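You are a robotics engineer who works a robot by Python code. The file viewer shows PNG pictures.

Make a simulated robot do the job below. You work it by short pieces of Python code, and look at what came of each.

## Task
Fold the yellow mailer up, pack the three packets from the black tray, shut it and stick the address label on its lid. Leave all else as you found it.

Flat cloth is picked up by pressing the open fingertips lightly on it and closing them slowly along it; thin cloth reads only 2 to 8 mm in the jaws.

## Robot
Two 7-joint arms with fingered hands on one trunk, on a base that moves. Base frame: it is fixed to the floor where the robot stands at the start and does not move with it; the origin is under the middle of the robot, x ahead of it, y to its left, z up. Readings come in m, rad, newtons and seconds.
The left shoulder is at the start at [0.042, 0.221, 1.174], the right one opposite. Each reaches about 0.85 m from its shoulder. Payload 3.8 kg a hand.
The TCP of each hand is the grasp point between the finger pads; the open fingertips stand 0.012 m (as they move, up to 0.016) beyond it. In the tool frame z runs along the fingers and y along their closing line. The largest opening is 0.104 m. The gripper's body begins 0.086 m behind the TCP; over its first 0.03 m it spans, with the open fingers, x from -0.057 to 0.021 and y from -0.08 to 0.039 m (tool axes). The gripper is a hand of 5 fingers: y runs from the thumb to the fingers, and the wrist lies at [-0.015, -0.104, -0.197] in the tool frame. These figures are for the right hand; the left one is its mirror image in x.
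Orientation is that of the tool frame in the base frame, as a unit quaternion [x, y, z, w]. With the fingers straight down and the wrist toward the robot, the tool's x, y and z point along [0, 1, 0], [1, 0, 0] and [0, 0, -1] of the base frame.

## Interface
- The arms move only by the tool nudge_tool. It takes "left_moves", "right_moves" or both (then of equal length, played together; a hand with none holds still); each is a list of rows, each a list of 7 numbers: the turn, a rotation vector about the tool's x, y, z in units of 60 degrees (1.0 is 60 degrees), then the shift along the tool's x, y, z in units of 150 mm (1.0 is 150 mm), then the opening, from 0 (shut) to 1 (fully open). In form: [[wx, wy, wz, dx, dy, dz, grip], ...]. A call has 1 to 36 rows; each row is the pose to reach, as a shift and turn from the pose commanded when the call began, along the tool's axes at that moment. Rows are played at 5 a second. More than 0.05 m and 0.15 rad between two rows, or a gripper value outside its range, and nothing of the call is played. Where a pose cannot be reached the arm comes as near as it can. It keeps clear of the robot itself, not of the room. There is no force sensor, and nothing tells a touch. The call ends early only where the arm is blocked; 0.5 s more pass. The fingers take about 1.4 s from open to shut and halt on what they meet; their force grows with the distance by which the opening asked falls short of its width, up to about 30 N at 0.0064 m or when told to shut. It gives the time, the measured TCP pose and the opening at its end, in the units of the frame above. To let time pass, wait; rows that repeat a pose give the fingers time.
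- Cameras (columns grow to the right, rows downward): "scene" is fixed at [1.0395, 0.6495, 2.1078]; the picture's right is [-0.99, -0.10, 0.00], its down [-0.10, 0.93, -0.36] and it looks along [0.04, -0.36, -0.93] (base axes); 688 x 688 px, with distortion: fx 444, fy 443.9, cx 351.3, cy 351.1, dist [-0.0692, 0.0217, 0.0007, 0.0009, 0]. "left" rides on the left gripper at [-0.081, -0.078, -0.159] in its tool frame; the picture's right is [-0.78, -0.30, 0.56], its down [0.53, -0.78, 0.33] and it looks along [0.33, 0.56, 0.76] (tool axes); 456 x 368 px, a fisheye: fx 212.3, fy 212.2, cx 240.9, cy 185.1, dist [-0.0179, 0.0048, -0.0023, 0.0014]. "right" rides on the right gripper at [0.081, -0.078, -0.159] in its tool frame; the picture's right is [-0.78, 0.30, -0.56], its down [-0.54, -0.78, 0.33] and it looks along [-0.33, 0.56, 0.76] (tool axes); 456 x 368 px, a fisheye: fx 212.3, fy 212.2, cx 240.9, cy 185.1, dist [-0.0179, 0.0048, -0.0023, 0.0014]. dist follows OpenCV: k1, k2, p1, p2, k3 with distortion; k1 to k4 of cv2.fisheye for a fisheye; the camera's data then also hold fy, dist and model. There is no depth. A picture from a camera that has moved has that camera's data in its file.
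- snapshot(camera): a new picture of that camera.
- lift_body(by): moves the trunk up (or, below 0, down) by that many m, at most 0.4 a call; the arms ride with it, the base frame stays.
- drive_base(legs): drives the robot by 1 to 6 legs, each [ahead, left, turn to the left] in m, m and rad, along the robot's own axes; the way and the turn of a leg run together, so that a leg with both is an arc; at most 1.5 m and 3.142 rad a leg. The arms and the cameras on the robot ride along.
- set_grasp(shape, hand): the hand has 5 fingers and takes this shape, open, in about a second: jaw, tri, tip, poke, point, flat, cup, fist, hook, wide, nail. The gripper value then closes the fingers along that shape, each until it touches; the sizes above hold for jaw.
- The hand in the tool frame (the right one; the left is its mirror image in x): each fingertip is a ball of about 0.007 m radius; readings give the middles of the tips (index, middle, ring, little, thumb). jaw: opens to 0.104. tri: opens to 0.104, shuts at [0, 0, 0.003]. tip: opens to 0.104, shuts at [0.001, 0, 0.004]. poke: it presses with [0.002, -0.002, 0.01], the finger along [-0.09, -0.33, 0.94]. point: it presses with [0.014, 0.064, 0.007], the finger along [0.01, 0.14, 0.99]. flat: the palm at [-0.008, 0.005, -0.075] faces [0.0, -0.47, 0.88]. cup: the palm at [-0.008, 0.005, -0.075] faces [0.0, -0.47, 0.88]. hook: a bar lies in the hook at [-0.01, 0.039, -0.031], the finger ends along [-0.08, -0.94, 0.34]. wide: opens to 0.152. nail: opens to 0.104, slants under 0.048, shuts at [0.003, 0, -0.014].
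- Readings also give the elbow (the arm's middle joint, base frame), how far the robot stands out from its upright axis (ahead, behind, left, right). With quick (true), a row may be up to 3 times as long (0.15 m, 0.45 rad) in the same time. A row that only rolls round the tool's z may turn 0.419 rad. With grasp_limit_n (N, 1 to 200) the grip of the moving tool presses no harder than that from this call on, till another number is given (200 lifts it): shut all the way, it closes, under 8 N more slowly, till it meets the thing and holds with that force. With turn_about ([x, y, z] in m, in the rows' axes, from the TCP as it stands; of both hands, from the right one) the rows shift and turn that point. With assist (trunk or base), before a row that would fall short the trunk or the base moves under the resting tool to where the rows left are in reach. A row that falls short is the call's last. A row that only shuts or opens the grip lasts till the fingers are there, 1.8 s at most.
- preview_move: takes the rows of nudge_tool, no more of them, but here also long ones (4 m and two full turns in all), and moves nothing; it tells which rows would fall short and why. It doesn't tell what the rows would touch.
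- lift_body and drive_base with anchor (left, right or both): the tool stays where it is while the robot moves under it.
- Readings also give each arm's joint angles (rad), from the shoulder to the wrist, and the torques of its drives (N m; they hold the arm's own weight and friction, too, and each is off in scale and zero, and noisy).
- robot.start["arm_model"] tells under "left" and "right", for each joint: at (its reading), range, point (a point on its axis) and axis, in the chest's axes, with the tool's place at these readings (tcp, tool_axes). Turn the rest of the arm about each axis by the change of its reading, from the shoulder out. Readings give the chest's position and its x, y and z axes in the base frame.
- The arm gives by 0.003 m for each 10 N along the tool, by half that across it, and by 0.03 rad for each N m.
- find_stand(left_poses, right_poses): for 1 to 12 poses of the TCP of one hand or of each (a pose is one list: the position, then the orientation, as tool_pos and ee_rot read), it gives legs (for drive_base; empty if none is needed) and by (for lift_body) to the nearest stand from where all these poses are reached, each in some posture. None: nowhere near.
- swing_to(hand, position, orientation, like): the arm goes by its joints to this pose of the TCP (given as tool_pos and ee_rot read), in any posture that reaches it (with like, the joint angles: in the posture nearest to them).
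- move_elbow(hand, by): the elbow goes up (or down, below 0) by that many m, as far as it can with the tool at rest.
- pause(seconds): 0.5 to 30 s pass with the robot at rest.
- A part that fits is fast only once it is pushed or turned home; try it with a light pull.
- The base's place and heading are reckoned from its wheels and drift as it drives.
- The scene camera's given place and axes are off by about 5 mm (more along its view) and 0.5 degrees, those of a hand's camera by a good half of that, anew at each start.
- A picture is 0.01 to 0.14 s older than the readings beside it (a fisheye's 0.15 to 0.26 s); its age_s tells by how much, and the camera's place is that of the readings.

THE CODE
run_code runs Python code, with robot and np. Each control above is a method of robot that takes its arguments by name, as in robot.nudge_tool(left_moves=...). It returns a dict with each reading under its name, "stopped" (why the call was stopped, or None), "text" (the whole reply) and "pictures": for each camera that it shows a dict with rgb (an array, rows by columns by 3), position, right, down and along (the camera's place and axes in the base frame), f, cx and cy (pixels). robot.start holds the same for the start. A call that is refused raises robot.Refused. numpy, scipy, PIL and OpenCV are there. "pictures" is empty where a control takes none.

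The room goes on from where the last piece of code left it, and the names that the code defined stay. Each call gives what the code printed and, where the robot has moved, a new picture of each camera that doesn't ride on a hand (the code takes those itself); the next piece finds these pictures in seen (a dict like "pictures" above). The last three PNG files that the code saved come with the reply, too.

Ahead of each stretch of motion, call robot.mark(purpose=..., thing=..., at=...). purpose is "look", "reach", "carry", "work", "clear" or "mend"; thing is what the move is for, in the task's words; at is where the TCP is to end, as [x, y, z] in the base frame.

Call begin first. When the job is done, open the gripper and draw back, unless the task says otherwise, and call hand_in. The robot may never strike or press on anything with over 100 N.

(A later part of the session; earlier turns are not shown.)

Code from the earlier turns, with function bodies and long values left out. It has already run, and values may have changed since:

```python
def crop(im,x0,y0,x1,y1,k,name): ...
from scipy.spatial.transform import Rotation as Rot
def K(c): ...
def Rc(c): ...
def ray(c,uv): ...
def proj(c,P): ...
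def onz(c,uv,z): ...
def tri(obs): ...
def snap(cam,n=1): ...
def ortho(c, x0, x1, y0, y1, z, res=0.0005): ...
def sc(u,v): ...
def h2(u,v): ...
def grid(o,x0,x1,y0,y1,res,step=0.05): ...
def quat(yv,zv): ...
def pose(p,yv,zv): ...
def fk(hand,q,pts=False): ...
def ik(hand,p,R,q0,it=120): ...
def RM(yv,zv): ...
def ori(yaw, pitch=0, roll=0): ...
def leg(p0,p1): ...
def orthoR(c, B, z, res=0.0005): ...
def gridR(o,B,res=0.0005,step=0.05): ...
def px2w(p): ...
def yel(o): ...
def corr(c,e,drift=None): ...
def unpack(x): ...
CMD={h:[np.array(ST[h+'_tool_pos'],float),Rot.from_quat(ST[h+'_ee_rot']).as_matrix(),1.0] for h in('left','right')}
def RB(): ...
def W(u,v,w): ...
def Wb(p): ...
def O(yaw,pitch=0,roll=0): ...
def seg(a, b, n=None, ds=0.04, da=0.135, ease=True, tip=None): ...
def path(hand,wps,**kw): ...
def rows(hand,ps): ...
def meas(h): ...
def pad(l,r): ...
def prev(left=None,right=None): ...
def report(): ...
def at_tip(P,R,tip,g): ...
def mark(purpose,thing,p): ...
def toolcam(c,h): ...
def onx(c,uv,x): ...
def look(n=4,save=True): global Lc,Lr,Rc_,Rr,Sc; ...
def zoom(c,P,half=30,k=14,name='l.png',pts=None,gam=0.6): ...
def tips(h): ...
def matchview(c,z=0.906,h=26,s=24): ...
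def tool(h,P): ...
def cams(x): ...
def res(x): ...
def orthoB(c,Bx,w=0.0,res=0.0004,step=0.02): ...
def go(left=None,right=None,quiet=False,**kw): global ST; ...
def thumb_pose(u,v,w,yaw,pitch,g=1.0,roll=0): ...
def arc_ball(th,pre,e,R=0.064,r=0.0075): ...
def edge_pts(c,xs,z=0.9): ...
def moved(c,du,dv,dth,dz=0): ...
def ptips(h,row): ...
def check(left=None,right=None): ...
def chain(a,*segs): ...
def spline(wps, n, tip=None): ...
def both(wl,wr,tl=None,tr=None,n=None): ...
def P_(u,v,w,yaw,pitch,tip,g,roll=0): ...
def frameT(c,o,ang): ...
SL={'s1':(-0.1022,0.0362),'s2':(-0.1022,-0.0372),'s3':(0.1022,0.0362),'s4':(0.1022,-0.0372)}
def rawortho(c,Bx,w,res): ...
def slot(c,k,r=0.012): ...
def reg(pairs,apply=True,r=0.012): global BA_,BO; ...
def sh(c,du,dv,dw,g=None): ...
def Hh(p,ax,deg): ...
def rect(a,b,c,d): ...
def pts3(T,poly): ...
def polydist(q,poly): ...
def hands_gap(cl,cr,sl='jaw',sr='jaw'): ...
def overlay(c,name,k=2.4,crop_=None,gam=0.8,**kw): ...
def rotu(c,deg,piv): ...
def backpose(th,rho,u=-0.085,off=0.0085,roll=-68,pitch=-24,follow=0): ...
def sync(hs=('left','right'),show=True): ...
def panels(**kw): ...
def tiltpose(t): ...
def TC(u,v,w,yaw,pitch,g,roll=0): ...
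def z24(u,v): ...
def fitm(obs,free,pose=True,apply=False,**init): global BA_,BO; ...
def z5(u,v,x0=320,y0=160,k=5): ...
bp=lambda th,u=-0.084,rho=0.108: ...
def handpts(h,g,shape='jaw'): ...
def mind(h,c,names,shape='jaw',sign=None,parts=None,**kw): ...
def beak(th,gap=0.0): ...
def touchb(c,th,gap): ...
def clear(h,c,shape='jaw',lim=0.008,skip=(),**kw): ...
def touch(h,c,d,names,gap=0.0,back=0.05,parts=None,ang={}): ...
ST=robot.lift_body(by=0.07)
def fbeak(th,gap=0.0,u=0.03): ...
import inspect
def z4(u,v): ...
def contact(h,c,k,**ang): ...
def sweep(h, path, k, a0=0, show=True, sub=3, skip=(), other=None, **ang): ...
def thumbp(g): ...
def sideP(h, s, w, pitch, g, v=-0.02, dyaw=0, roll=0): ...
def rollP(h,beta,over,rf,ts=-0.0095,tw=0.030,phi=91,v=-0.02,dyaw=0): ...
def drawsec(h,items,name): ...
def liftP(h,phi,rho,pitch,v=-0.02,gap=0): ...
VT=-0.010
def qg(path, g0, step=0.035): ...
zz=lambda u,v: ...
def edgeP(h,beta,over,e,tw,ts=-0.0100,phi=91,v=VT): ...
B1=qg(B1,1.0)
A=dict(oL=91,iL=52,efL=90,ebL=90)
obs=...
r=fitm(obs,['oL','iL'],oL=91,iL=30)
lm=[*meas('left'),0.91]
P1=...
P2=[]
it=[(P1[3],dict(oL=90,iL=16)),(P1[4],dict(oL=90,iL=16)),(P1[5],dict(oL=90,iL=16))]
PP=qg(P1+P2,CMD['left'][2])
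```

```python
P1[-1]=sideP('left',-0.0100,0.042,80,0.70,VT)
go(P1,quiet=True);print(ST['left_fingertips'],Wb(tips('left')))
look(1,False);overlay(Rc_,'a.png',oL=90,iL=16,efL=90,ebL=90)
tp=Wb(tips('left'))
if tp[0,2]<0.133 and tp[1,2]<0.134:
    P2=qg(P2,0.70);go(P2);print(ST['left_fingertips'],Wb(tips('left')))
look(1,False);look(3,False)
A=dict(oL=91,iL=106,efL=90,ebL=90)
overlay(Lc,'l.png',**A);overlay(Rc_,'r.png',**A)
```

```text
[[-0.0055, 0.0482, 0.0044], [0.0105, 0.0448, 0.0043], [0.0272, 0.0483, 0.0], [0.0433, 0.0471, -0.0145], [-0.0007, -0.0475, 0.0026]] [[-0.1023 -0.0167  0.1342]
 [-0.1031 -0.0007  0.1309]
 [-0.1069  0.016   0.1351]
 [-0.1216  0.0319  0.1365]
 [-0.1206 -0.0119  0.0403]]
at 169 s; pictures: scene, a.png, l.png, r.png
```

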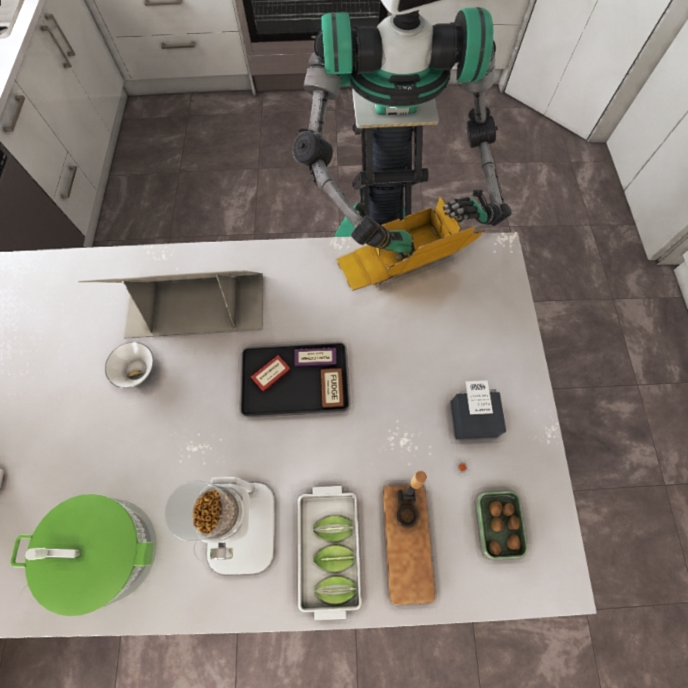

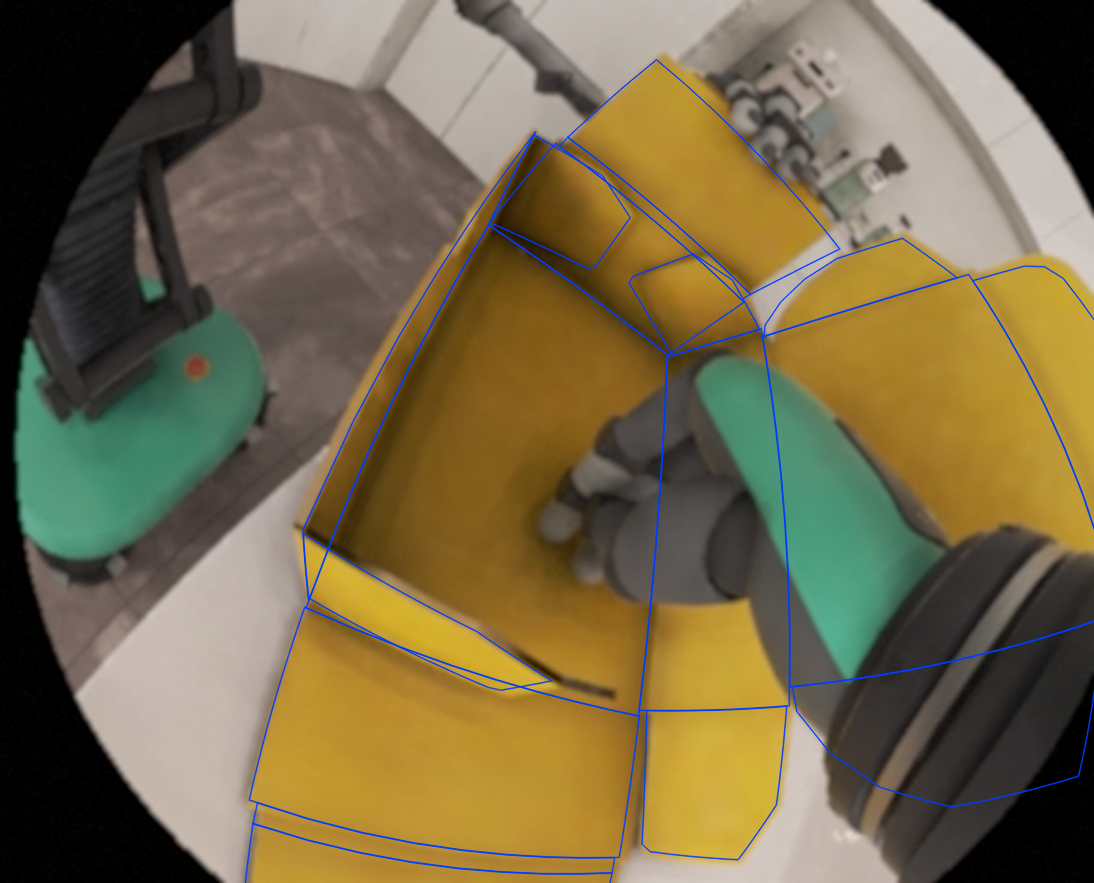

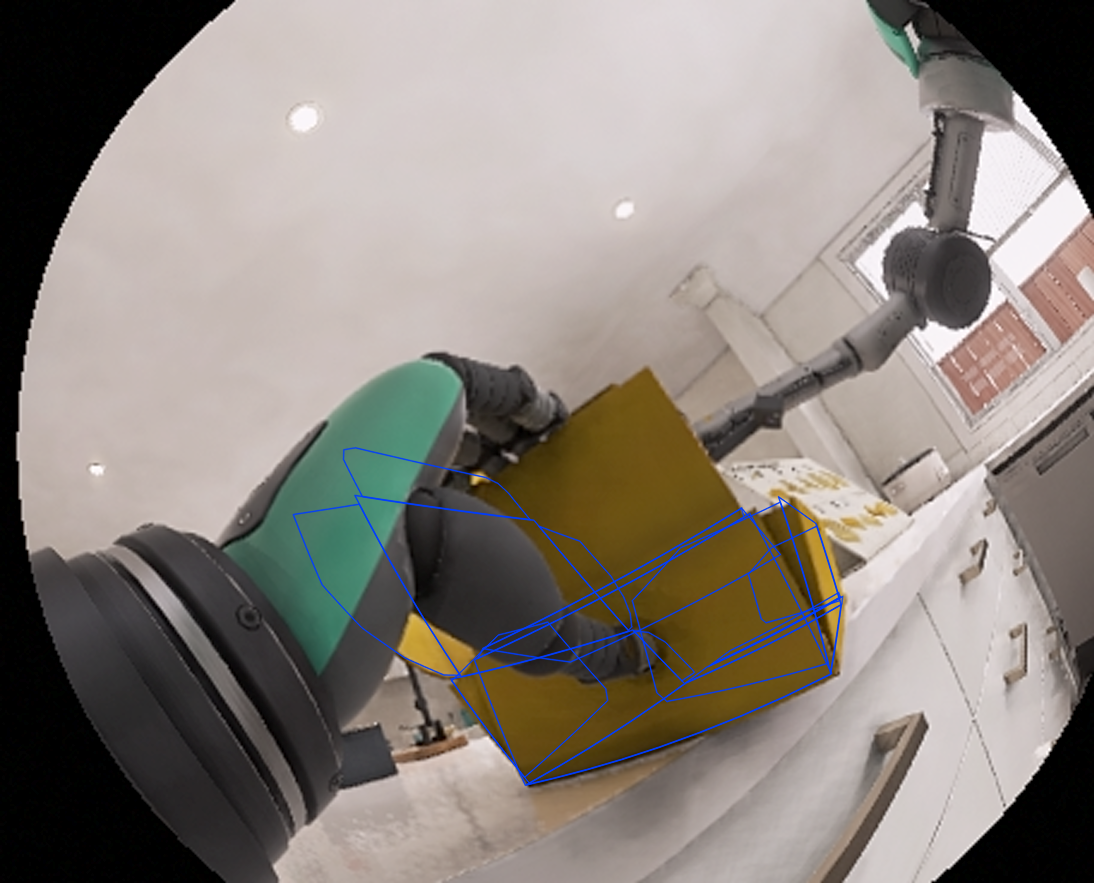

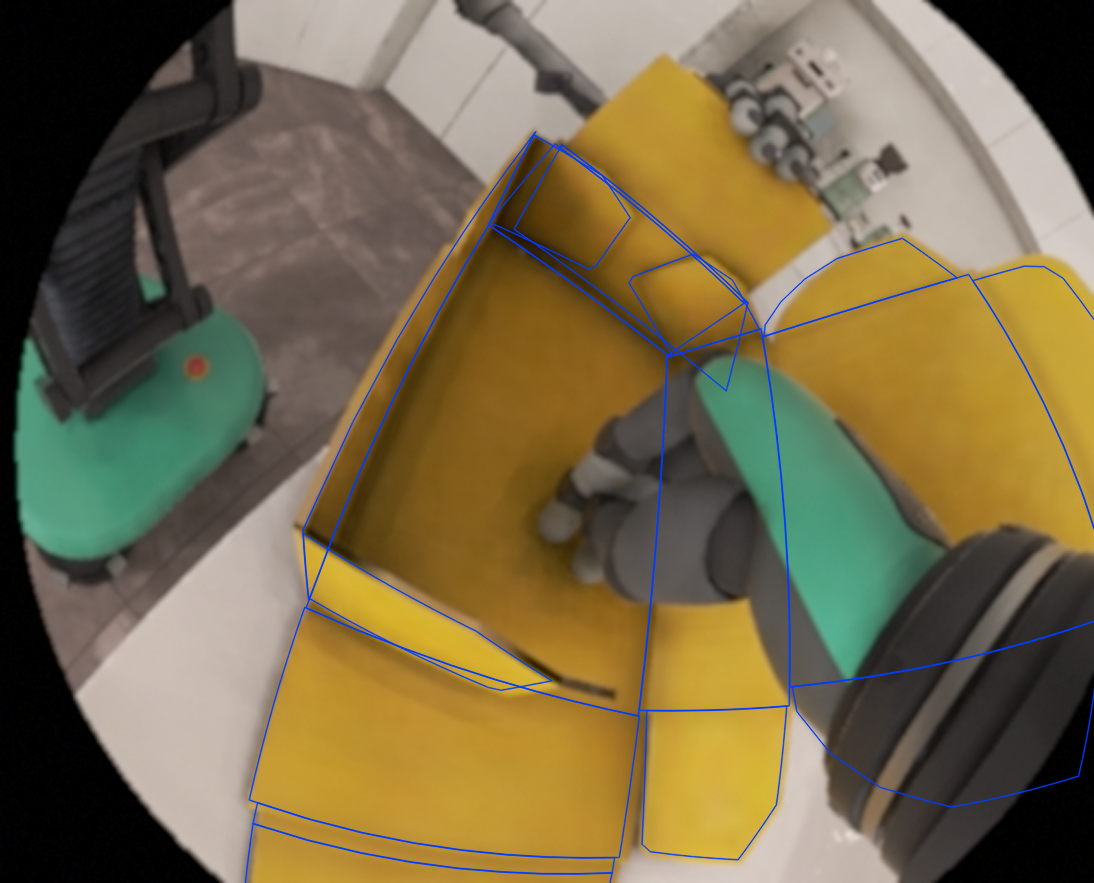

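```python
look(3,False)
obs=[(Lc,'iL',(-.241,-.064),z24(647,367)),(Rc_,'iL',(-.241,-.064),z24(667,55)),(Rc_,'iL',(-.241,.063),z24(833,219)),(Lc,'oL',(-.171,-.0695),z24(750,514)),(Lc,'oL',(-.108,-.0695),z24(836,675)),(Lc,'oL',(-.108,.0685),z24(527,786)),(Rc_,'oR',(.171,-.0695),z24(248,803)),(Rc_,'base',SL['s3'],z24(588,688))]
r=fitm(obs,['oL','iL'],oL=88,iL=10)
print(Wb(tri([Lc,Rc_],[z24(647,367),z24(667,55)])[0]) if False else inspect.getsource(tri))
zoom(Rc_,(315,70),50,11,'r.png');zoom(Lc,(235,190),50,11,'l.png');report()
```

```text
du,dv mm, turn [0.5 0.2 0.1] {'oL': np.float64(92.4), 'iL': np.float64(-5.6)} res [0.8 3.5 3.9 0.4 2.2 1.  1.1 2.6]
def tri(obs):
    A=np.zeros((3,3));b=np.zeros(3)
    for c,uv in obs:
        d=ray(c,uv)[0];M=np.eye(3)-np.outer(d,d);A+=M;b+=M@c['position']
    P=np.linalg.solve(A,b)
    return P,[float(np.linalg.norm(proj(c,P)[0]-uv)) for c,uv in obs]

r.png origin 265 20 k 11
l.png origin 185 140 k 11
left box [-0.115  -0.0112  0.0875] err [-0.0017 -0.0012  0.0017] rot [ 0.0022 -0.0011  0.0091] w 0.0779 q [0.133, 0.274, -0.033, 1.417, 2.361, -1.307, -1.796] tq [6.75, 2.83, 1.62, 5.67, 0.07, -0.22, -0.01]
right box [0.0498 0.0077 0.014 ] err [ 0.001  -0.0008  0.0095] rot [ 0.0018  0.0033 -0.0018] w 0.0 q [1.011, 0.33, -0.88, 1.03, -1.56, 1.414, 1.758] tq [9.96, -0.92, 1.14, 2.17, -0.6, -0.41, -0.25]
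at 169 s; pictures: r.png, l.png
```

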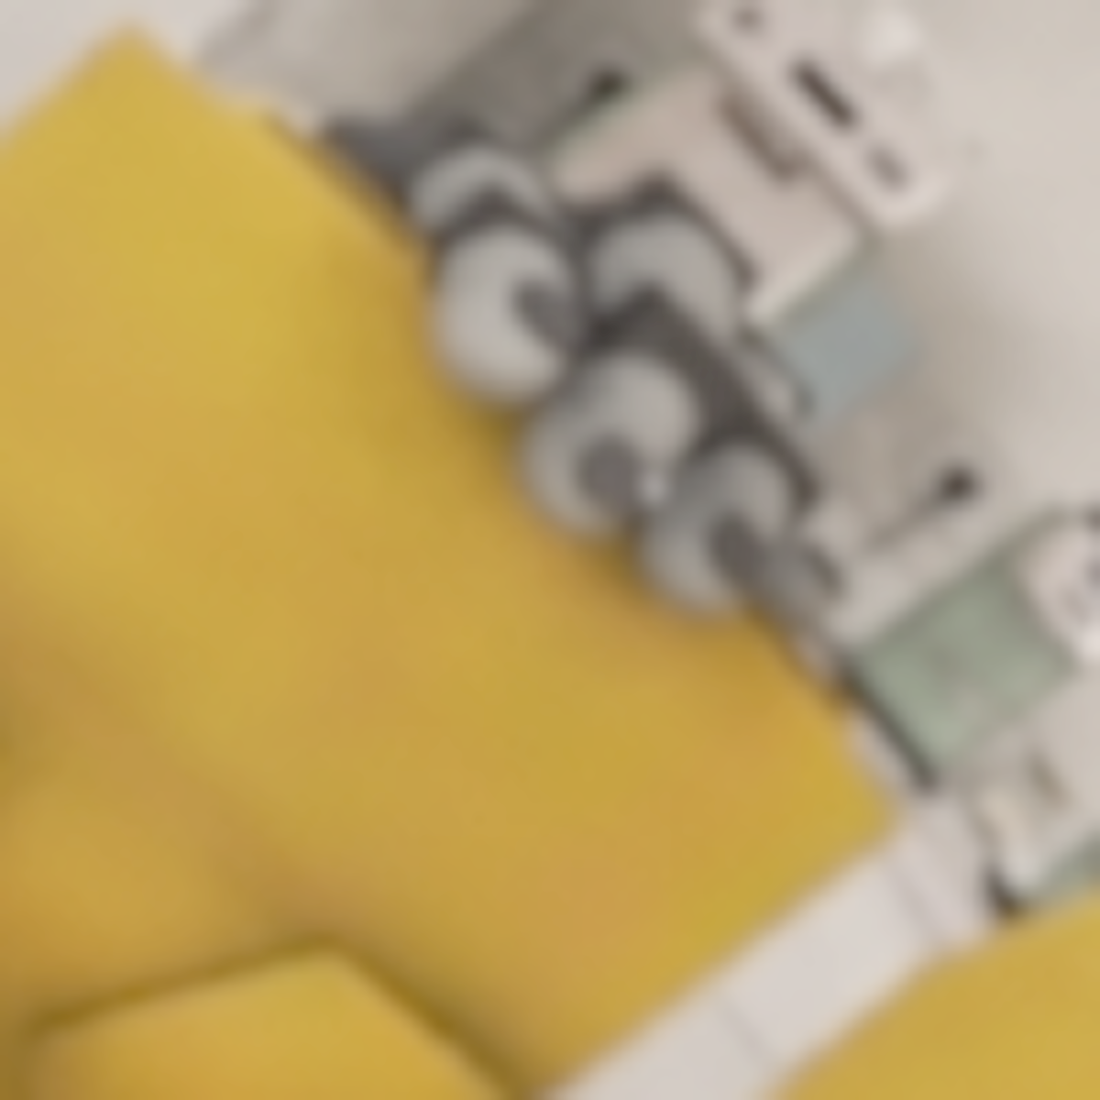

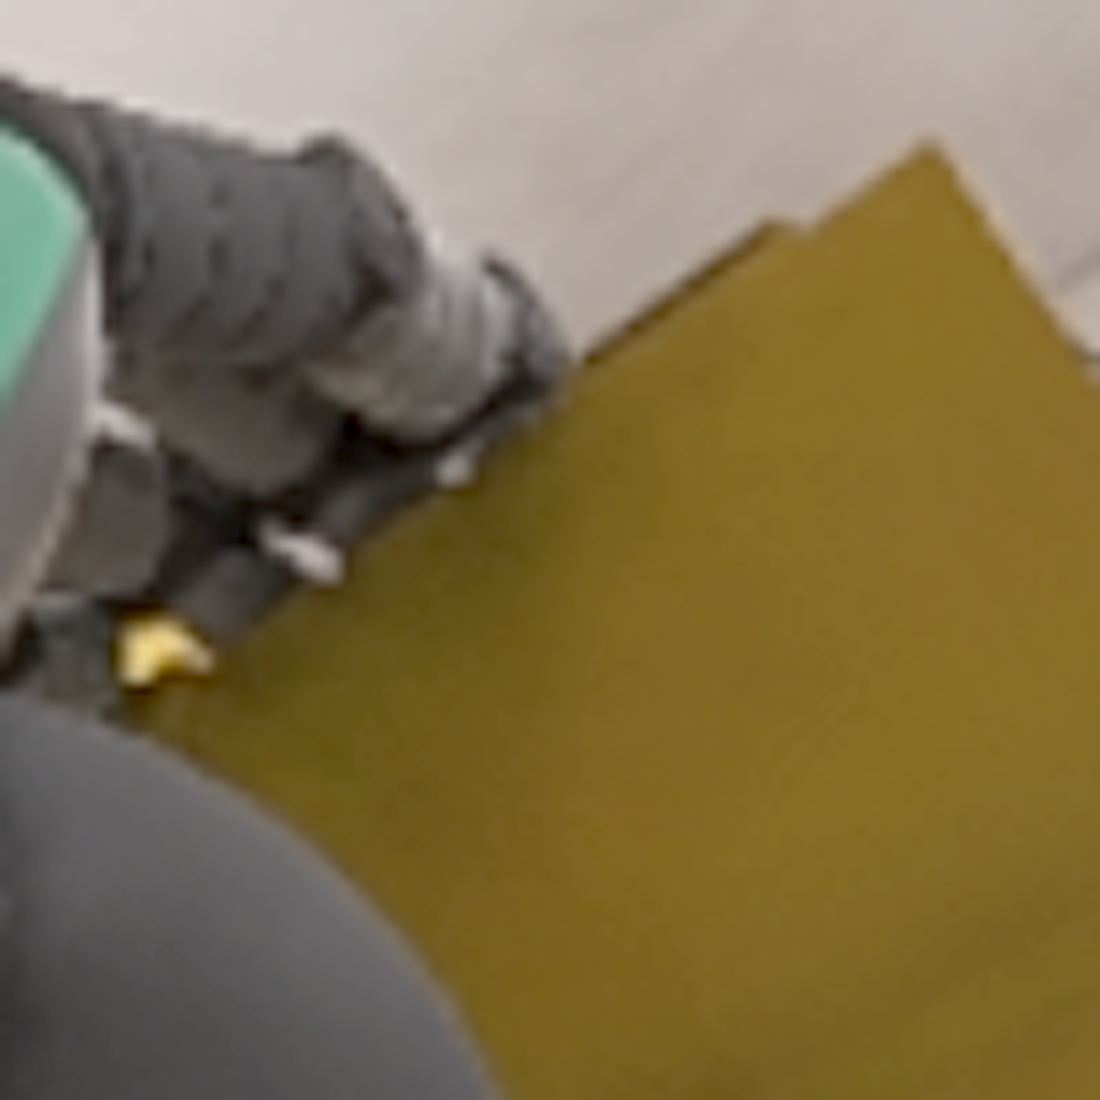

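```python
VT=-0.016
c0=CMD['left'];q1=sideP('left',-0.007,0.052,89,0.56,VT)
print(clear('left',q1,oL=93,iL=5,efL=100,ebL=100,lim=0.02),clear('left',[q1[0],q1[1],1.0],oL=93,iL=5,efL=100,ebL=100,lim=0.02),Wb(q1[0]))
mid=seg([c0[0],c0[1],1.0],[q1[0],q1[1],1.0],2,ease=False)
P1=[[c0[0],c0[1],1.0]]+mid+[mid[-1],q1]
mark('mend','yellow mailer (fingers onto left inner wall)',q1[0])
if check(P1): go(P1)
print(ST['left_fingertips'],Wb(tips('left')))
look(1,False);look(3,False)
A=dict(oL=93,iL=5,efL=90,ebL=90)
overlay(Lc,'l.png',**A);overlay(Rc_,'r.png',**A)
```

```text
['thumb-efL(out) 12', 'thumb-oL(out) 1', 'thumb-sL(out) 7', 'index-iL(out) 9', 'middle-iL(out) 8', 'ring-iL(out) 12', 'thumb-iL(out) 13', 'cuff-table 8'] ['thumb-efL(out) 11', 'thumb-oL(out) 1', 'index-iL(out) 15', 'middle-iL(out) 14', 'ring-iL(out) 18', 'cuff-table 8'] [-0.1174 -0.016   0.0887]
t 172.1
left box [-0.1207 -0.0165  0.0902] err [-0.0033 -0.0005  0.0015] rot [-0.002   0.0027 -0.0003] w 0.0752 q [0.143, 0.202, 0.0, 1.323, 2.443, -1.422, -1.864] tq [7.61, 1.25, -0.77, 5.72, -0.35, -0.27, -0.09]
right box [0.0495 0.0077 0.014 ] err [ 0.0008 -0.0008  0.0095] rot [ 0.0018  0.0033 -0.0018] w 0.0 q [1.011, 0.33, -0.88, 1.03, -1.56, 1.415, 1.758] tq [10.1, -0.83, 0.74, 2.55, -0.45, -0.64, -0.24]
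[[-0.0057, 0.0469, 0.0038], [0.0104, 0.0473, 0.0039], [0.0281, 0.0476, -0.0004], [0.0424, 0.0431, -0.0125], [0.0003, -0.0425, 0.0029]] [[-0.116  -0.0221  0.137 ]
 [-0.1159 -0.006   0.1374]
 [-0.1201  0.0117  0.1377]
 [-0.1323  0.026   0.1335]
 [-0.1187 -0.0163  0.0476]]
at 173 s; pictures: scene, l.png, r.png
```

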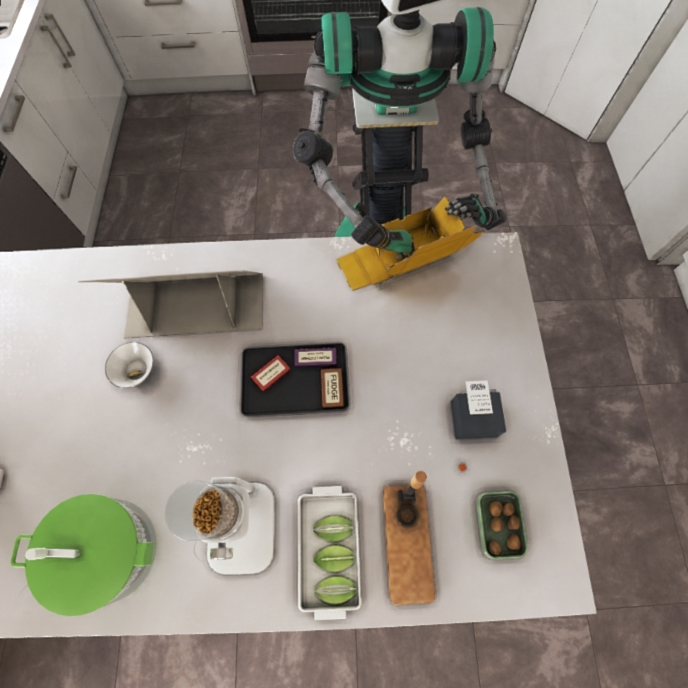

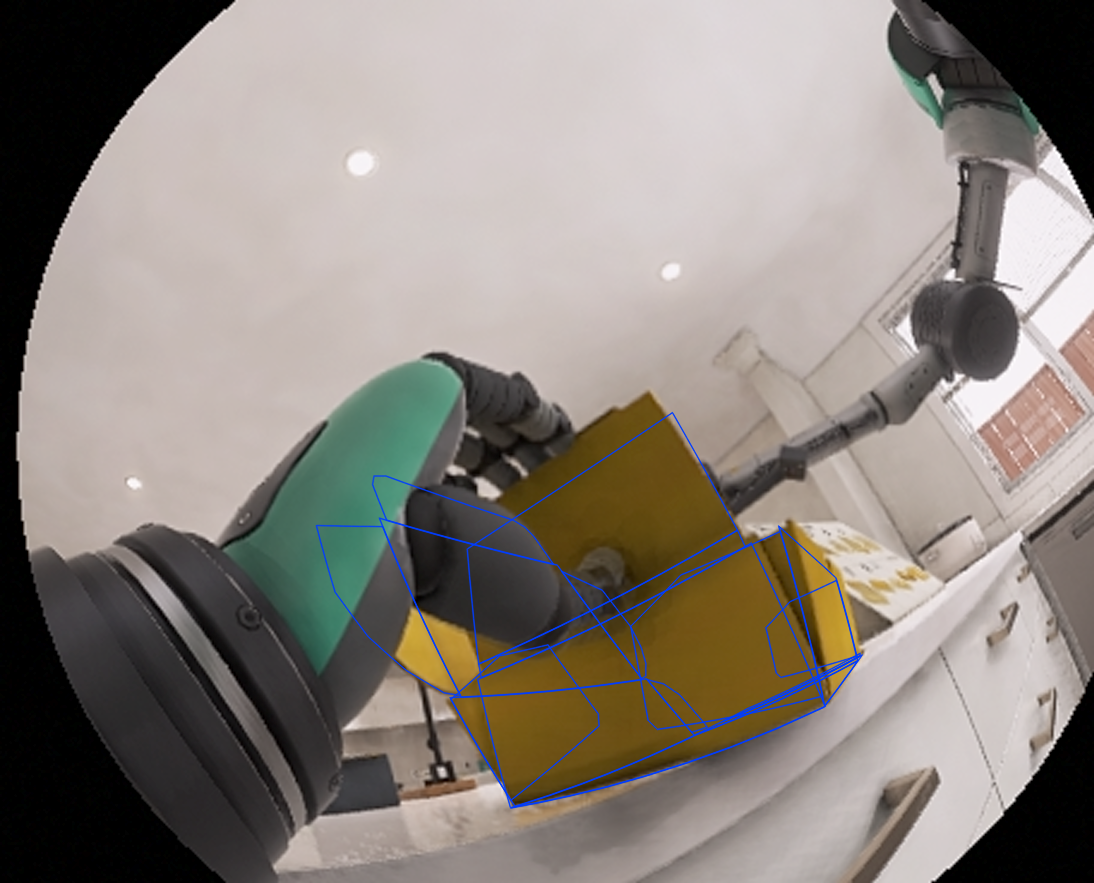

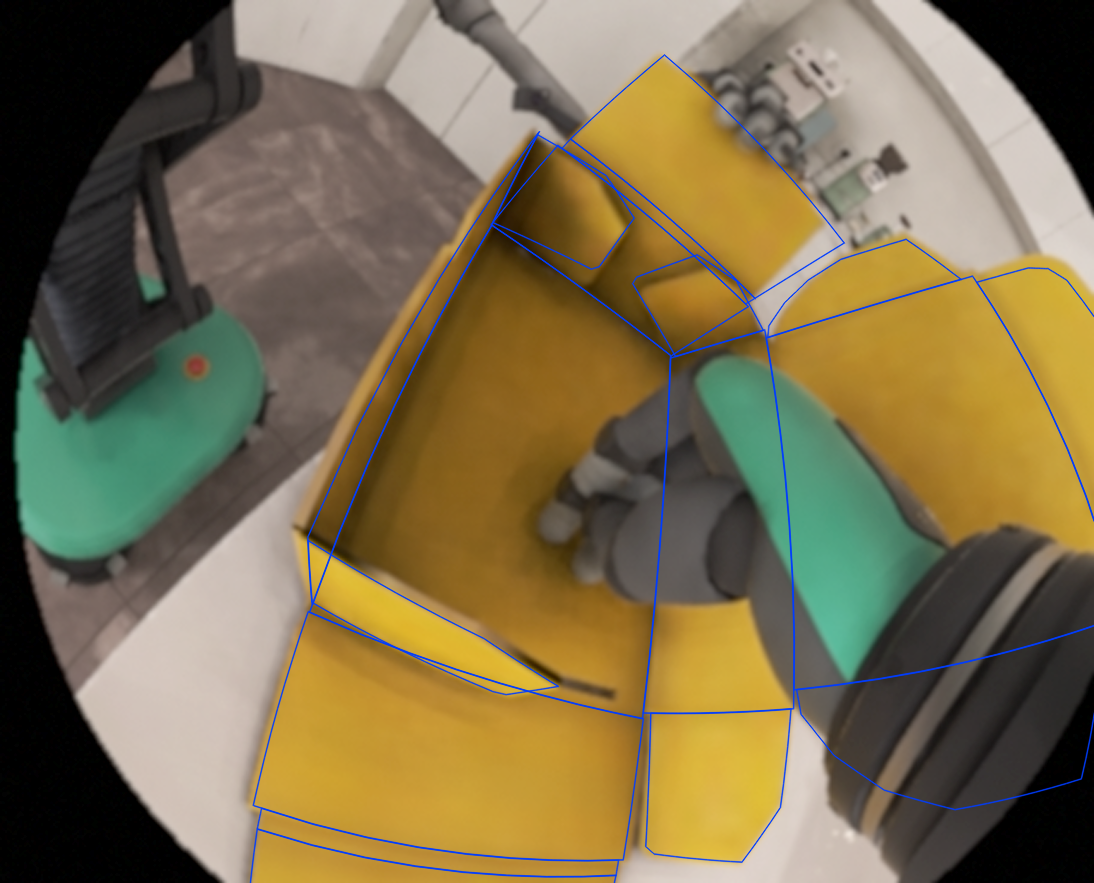

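```python
VT=-0.024
c0=CMD['left'];q0=sideP('left',-0.004,0.050,99,1.0,VT);q1=sideP('left',-0.004,0.056,99,0.46,VT)
for q in(q0,q1): print(clear('left',q,oL=96,iL=-8,efL=100,ebL=100,lim=0.03),Wb(q[0]))
o=[c0[0]+[0,0,0.006],c0[1],1.0]
P1=[o,o,o]+seg(o,q0,2,ease=False)+[q0]
P1b=seg(q0,q1,4,ease=False)+[q1]
print(check(P1+P1b))
if check(P1+P1b):
    go(P1,quiet=True);print(ST['left_fingertips'],Wb(tips('left')))
    look(1,False);look(2,False)
    A=dict(oL=96,iL=0,efL=100,ebL=100)
    overlay(Lc,'l.png',**A);overlay(Rc_,'r.png',**A)
```

```text
['thumb-efL(out) 7', 'thumb-oL(out) 1', 'thumb-sL(out) 9', 'thumb-iL(out) 15', 'cuff-table 10'] [-0.1243 -0.024   0.1083]
['thumb-efL(out) 8', 'thumb-oL(out) 1', 'thumb-sL(out) 5', 'index-iL(out) 11', 'middle-iL(out) 10', 'ring-iL(out) 14', 'thumb-iL(out) 10', 'cuff-table 4'] [-0.1199 -0.024   0.0866]
True
[[-0.0064, 0.0577, 0.0029], [0.011, 0.0592, 0.0034], [0.0274, 0.0589, 0.0], [0.0418, 0.056, -0.0191], [-0.0018, -0.056, 0.0017]] [[-0.1309 -0.0318  0.1651]
 [-0.1307 -0.0144  0.1667]
 [-0.1341  0.002   0.1659]
 [-0.1527  0.0163  0.1602]
 [-0.1155 -0.0271  0.0524]]
at 176 s; pictures: scene, l.png, r.png
```

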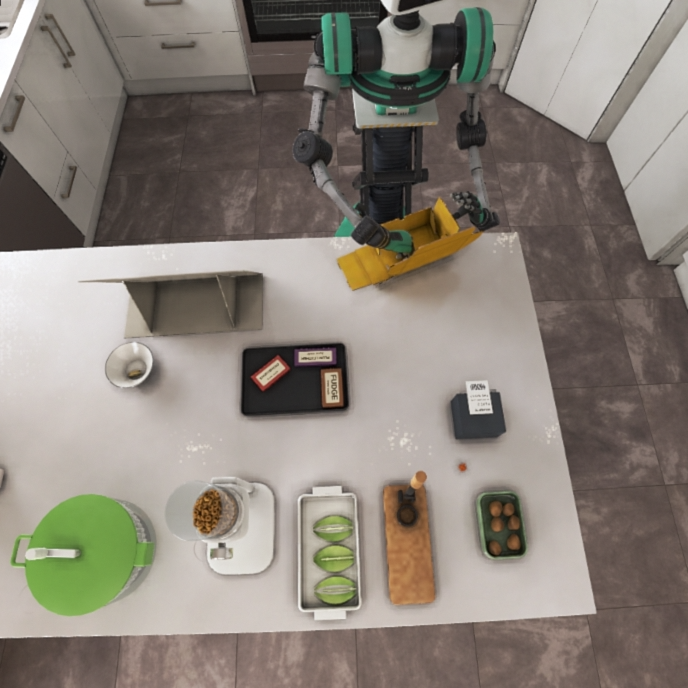

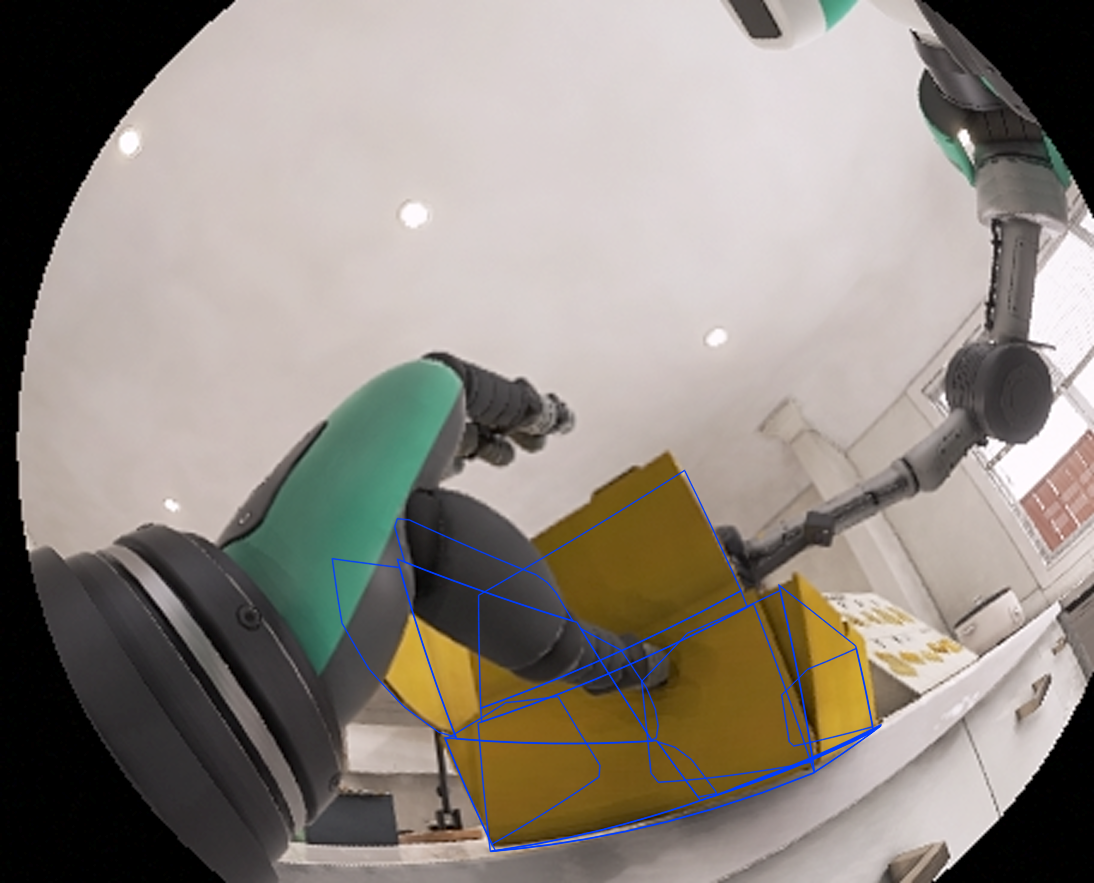

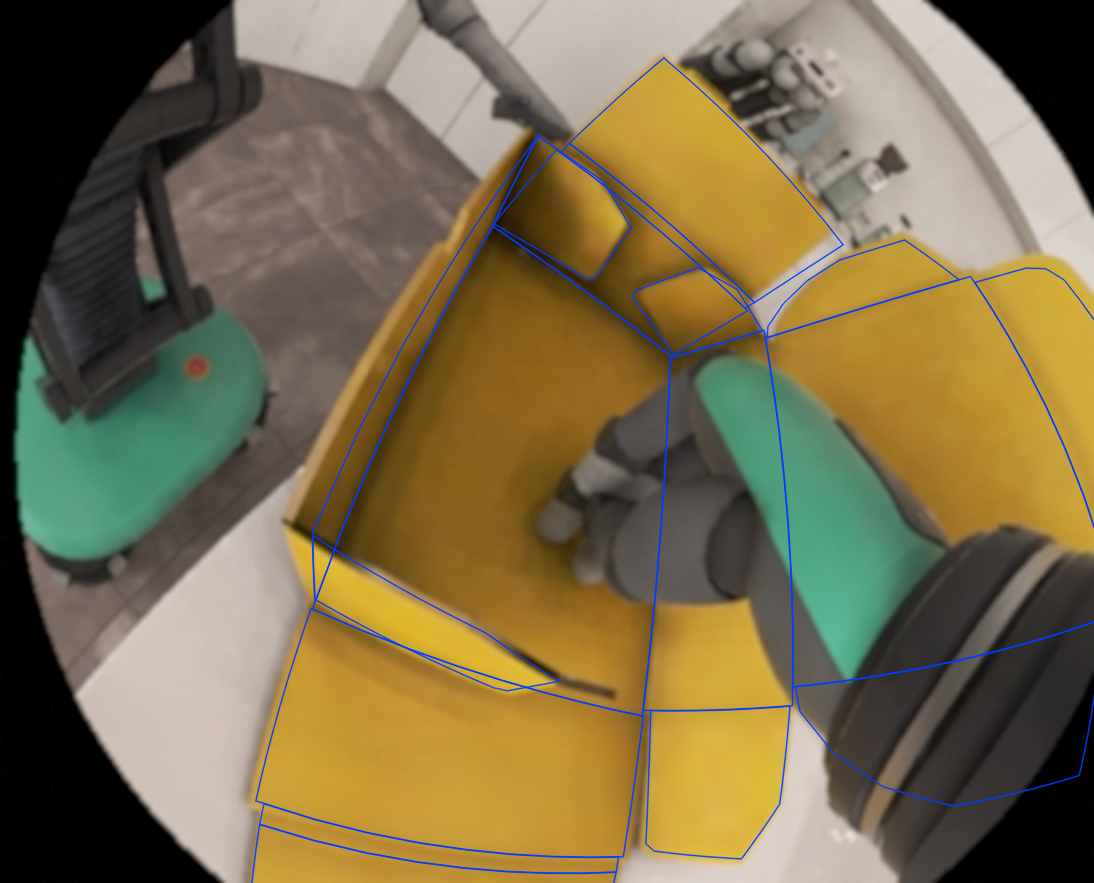

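```python
report()
obs=[(Lc,'iL',(-.241,-.064),z24(669,452)),(Rc_,'iL',(-.241,-.064),z24(664,54)),(Rc_,'iL',(-.241,.063),z24(832,219)),(Lc,'oL',(-.171,-.0695),z24(752,603)),(Lc,'oL',(-.108,-.0695),z24(818,762)),(Lc,'oL',(-.108,.0685),z24(492,847)),(Rc_,'oR',(.171,-.0695),z24(248,803)),(Rc_,'base',SL['s3'],z24(588,688)),(Rc_,'front',(.1055,-.133),z24(288,521)),(Lc,'front',(-.1055,-.133),z24(797,574))]
r=fitm(obs,['oL','iL','front'],oL=92,iL=-5)
print(Wb(tri([(Lc,z24(669,452)),(Rc_,z24(664,54))])[0]))
P2=[];it=[(q1,dict(oL=93,iL=-10))]
for b,o,rf,tw,ts,vv in [(-8,0.001,0.057,0.054,-0.007,-0.024),(4,0.001,0.056,0.051,-0.009,-0.023),(17,0.001,0.055,0.048,-0.010,-0.021),(31,0.001,0.054,0.045,-0.010,-0.019),(45,0.001,0.053,0.042,-0.010,-0.017),(59,0.001,0.052,0.039,-0.010,-0.015),(73,0.001,0.051,0.036,-0.010,-0.014),(87,0.001,0.050,0.033,-0.010,-0.014)]:
    c,p,g,f=rollP('left',b,o,rf,tw=tw,ts=ts,v=vv,phi=92);P2.append(c);it.append((c,dict(oL=92,iL=b)));print(b,round(p),round(g,2),Wb(c[0]),clear('left',c,oL=92,iL=b,skip=('iL','efL','oL')))
drawsec('left',it,'a.png')
```

```text
left box [-0.1254 -0.0254  0.1076] err [-0.0011 -0.0014 -0.0007] rot [0.0001 0.0111 0.0056] w 0.0945 q [0.14, 0.145, 0.014, 1.293, 2.548, -1.503, -1.906] tq [9.24, 0.71, 0.57, 7.87, 0.67, -0.36, 0.07]
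right box [0.0497 0.0072 0.0125] err [ 0.001  -0.0013  0.008 ] rot [ 0.0018  0.0033 -0.0018] w 0.0 q [1.012, 0.332, -0.88, 1.031, -1.56, 1.417, 1.759] tq [9.49, -1.46, 0.47, 1.93, -0.52, -0.59, -0.25]
du,dv mm, turn [-0.  -0.8  0.2] {'oL': np.float64(94.3), 'iL': np.float64(-11.5), 'front': np.float64(74.7)} res [0.6 1.8 3.2 1.5 3.5 1.6 2.9 1.4 0.9 1.9]
[-0.1094 -0.0643  0.1333]
-8 95 0.53 [-0.1208 -0.024   0.0885] ['thumb-sL(out) 5']
4 84 0.56 [-0.1159 -0.023   0.0878] []
17 74 0.6 [-0.11   -0.021   0.0859] []
31 65 0.62 [-0.1037 -0.019   0.0824] []
45 57 0.64 [-0.0981 -0.017   0.0777] []
59 49 0.64 [-0.0936 -0.015   0.0719] []
73 42 0.63 [-0.0903 -0.014   0.0653] []
87 36 0.6 [-0.0882 -0.014   0.0582] []
at 176 s; pictures: a.png
```

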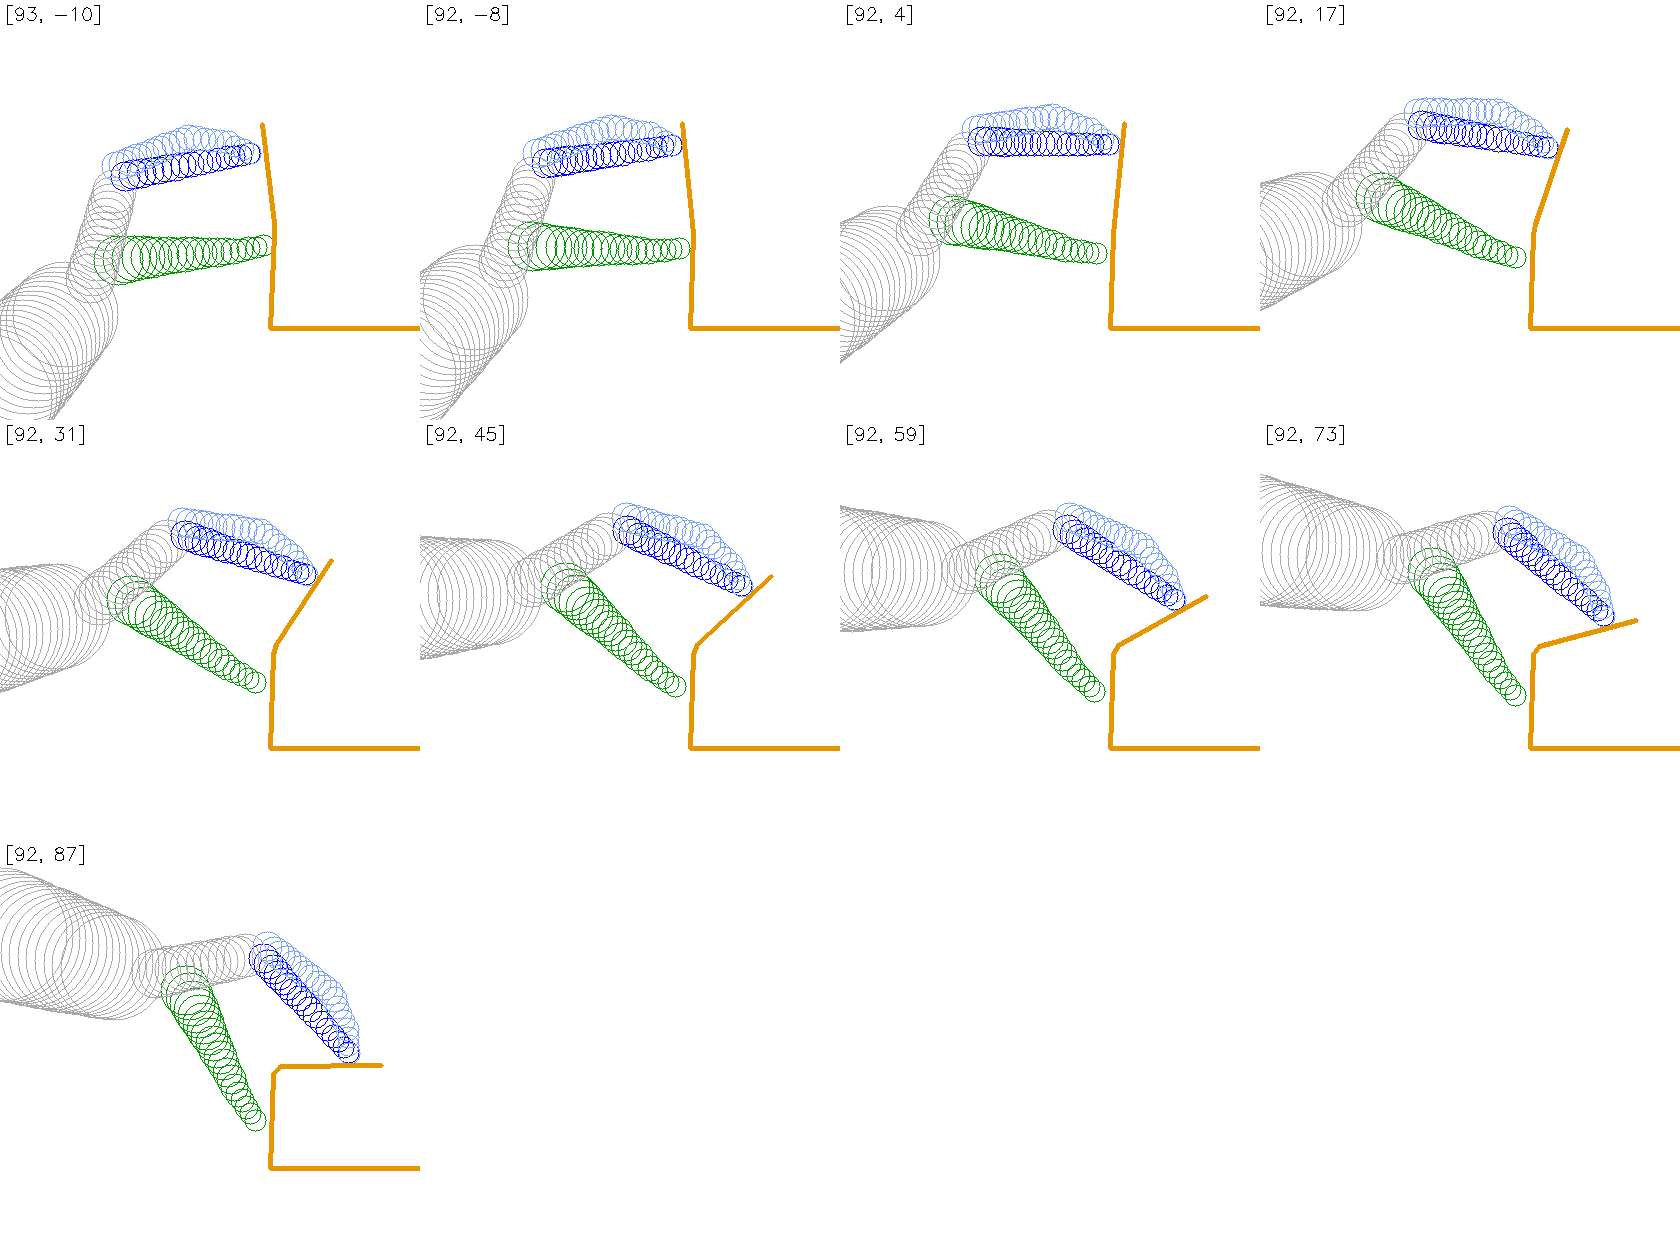

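```python
def rollG(h,beta,over,rf,g,ts=-0.010,phi=92,v=-0.016):
    n='L' if h=='left' else 'R';A={'o'+n:phi,'i'+n:beta};D=0.0145+0.104*g
    H=np.array([0.0045*np.sin(np.radians(beta/2))+0.001,0.063+0.0045*np.cos(np.radians(beta/2))])
    for a in np.arange(beta-40,beta+40,0.2):
        f=H+rf*np.array([np.sin(np.radians(a)),np.cos(np.radians(a))]);p=np.degrees(np.arccos(np.clip((f[0]-ts)/D,-1,1)));tw=f[1]-D*np.sin(np.radians(p))
        c=sideP(h,ts,tw,p,g,v)
        if mind(h,c,['i'+n],parts=['index','middle','ring','little'],**A)<0.0007-over: break
    return c,p,tw
G=0.58
q1=sideP('left',-0.005,0.049,99,G,VT);print(clear('left',q1,oL=94,iL=-11,efL=100,ebL=100,lim=0.02))
W2=[]
for b,rf,ts,vv in [(-6,0.057,-0.008,-0.024),(6,0.056,-0.010,-0.022),(19,0.055,-0.010,-0.020),(32,0.054,-0.010,-0.018),(46,0.053,-0.010,-0.016)]:
    c,p,tw=rollG('left',b,0.001,rf,G,ts,v=vv);W2.append(c);print(b,round(p),round(tw,3))
P1b=seg(CMD['left'],q1,4,ease=False)+[q1,q1]
P2=spline([q1]+W2,8)
mark('work','yellow mailer (roll left inner wall)',W(-0.104,-0.014,0.027))
if check(P1b+P2):
    go(P1b,quiet=True);tp=Wb(tips('left'));print(ST['left_fingertips'],tp)
    if tp[:3,2].max()<0.129: go(P2);print(ST['left_fingertips'],Wb(tips('left')))
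look(1,False);look(3,False)
A=dict(oL=92,iL=46,efL=90,ebL=90)
overlay(Lc,'l.png',**A);overlay(Rc_,'r.png',**A)
```

```text
['thumb-efL(out) 8', 'thumb-oL(out) 0', 'thumb-sL(out) 9', 'index-iL(out) 6', 'middle-iL(out) 5', 'ring-iL(out) 9', 'thumb-iL(out) 15', 'cuff-table 5']
-6 92 0.049
6 81 0.05
19 72 0.05
32 62 0.05
46 53 0.049
[[-0.0063, 0.0381, 0.0039], [0.0106, 0.037, 0.0032], [0.0281, 0.0386, 0.0002], [0.0418, 0.0405, -0.0121], [-0.0003, -0.0352, 0.003]] [[-0.1266 -0.0309  0.1253]
 [-0.1271 -0.014   0.1242]
 [-0.1304  0.0035  0.1253]
 [-0.1429  0.0171  0.1252]
 [-0.1158 -0.0248  0.0528]]
t 179.6
left box [-0.0987 -0.0169  0.0824] err [-0.001  -0.0009  0.0011] rot [ 0.0032 -0.0088 -0.0008] w 0.0613 q [0.15, 0.55, -0.206, 1.726, 2.056, -0.979, -1.428] tq [8.29, 3.96, 4.7, 5.47, 0.68, 0.3, -0.11]
right box [0.049  0.0082 0.0126] err [ 0.0003 -0.0003  0.0081] rot [ 0.0018  0.0033 -0.0018] w 0.0008 q [1.011, 0.33, -0.88, 1.03, -1.56, 1.414, 1.758] tq [10.46, -0.8, 1.04, 2.26, -0.64, -0.3, -0.2]
[[-0.0063, 0.0381, 0.0039], [0.011, 0.0387, 0.0038], [0.0281, 0.0386, 0.0002], [0.0418, 0.0405, -0.0121], [0.0003, -0.0373, 0.0026]] [[-0.0729 -0.0233  0.1107]
 [-0.0726 -0.006   0.1113]
 [-0.0756  0.0111  0.1134]
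 [-0.0843  0.0247  0.1223]
 [-0.1189 -0.0165  0.0509]]
at 180 s; pictures: scene, l.png, r.png
```

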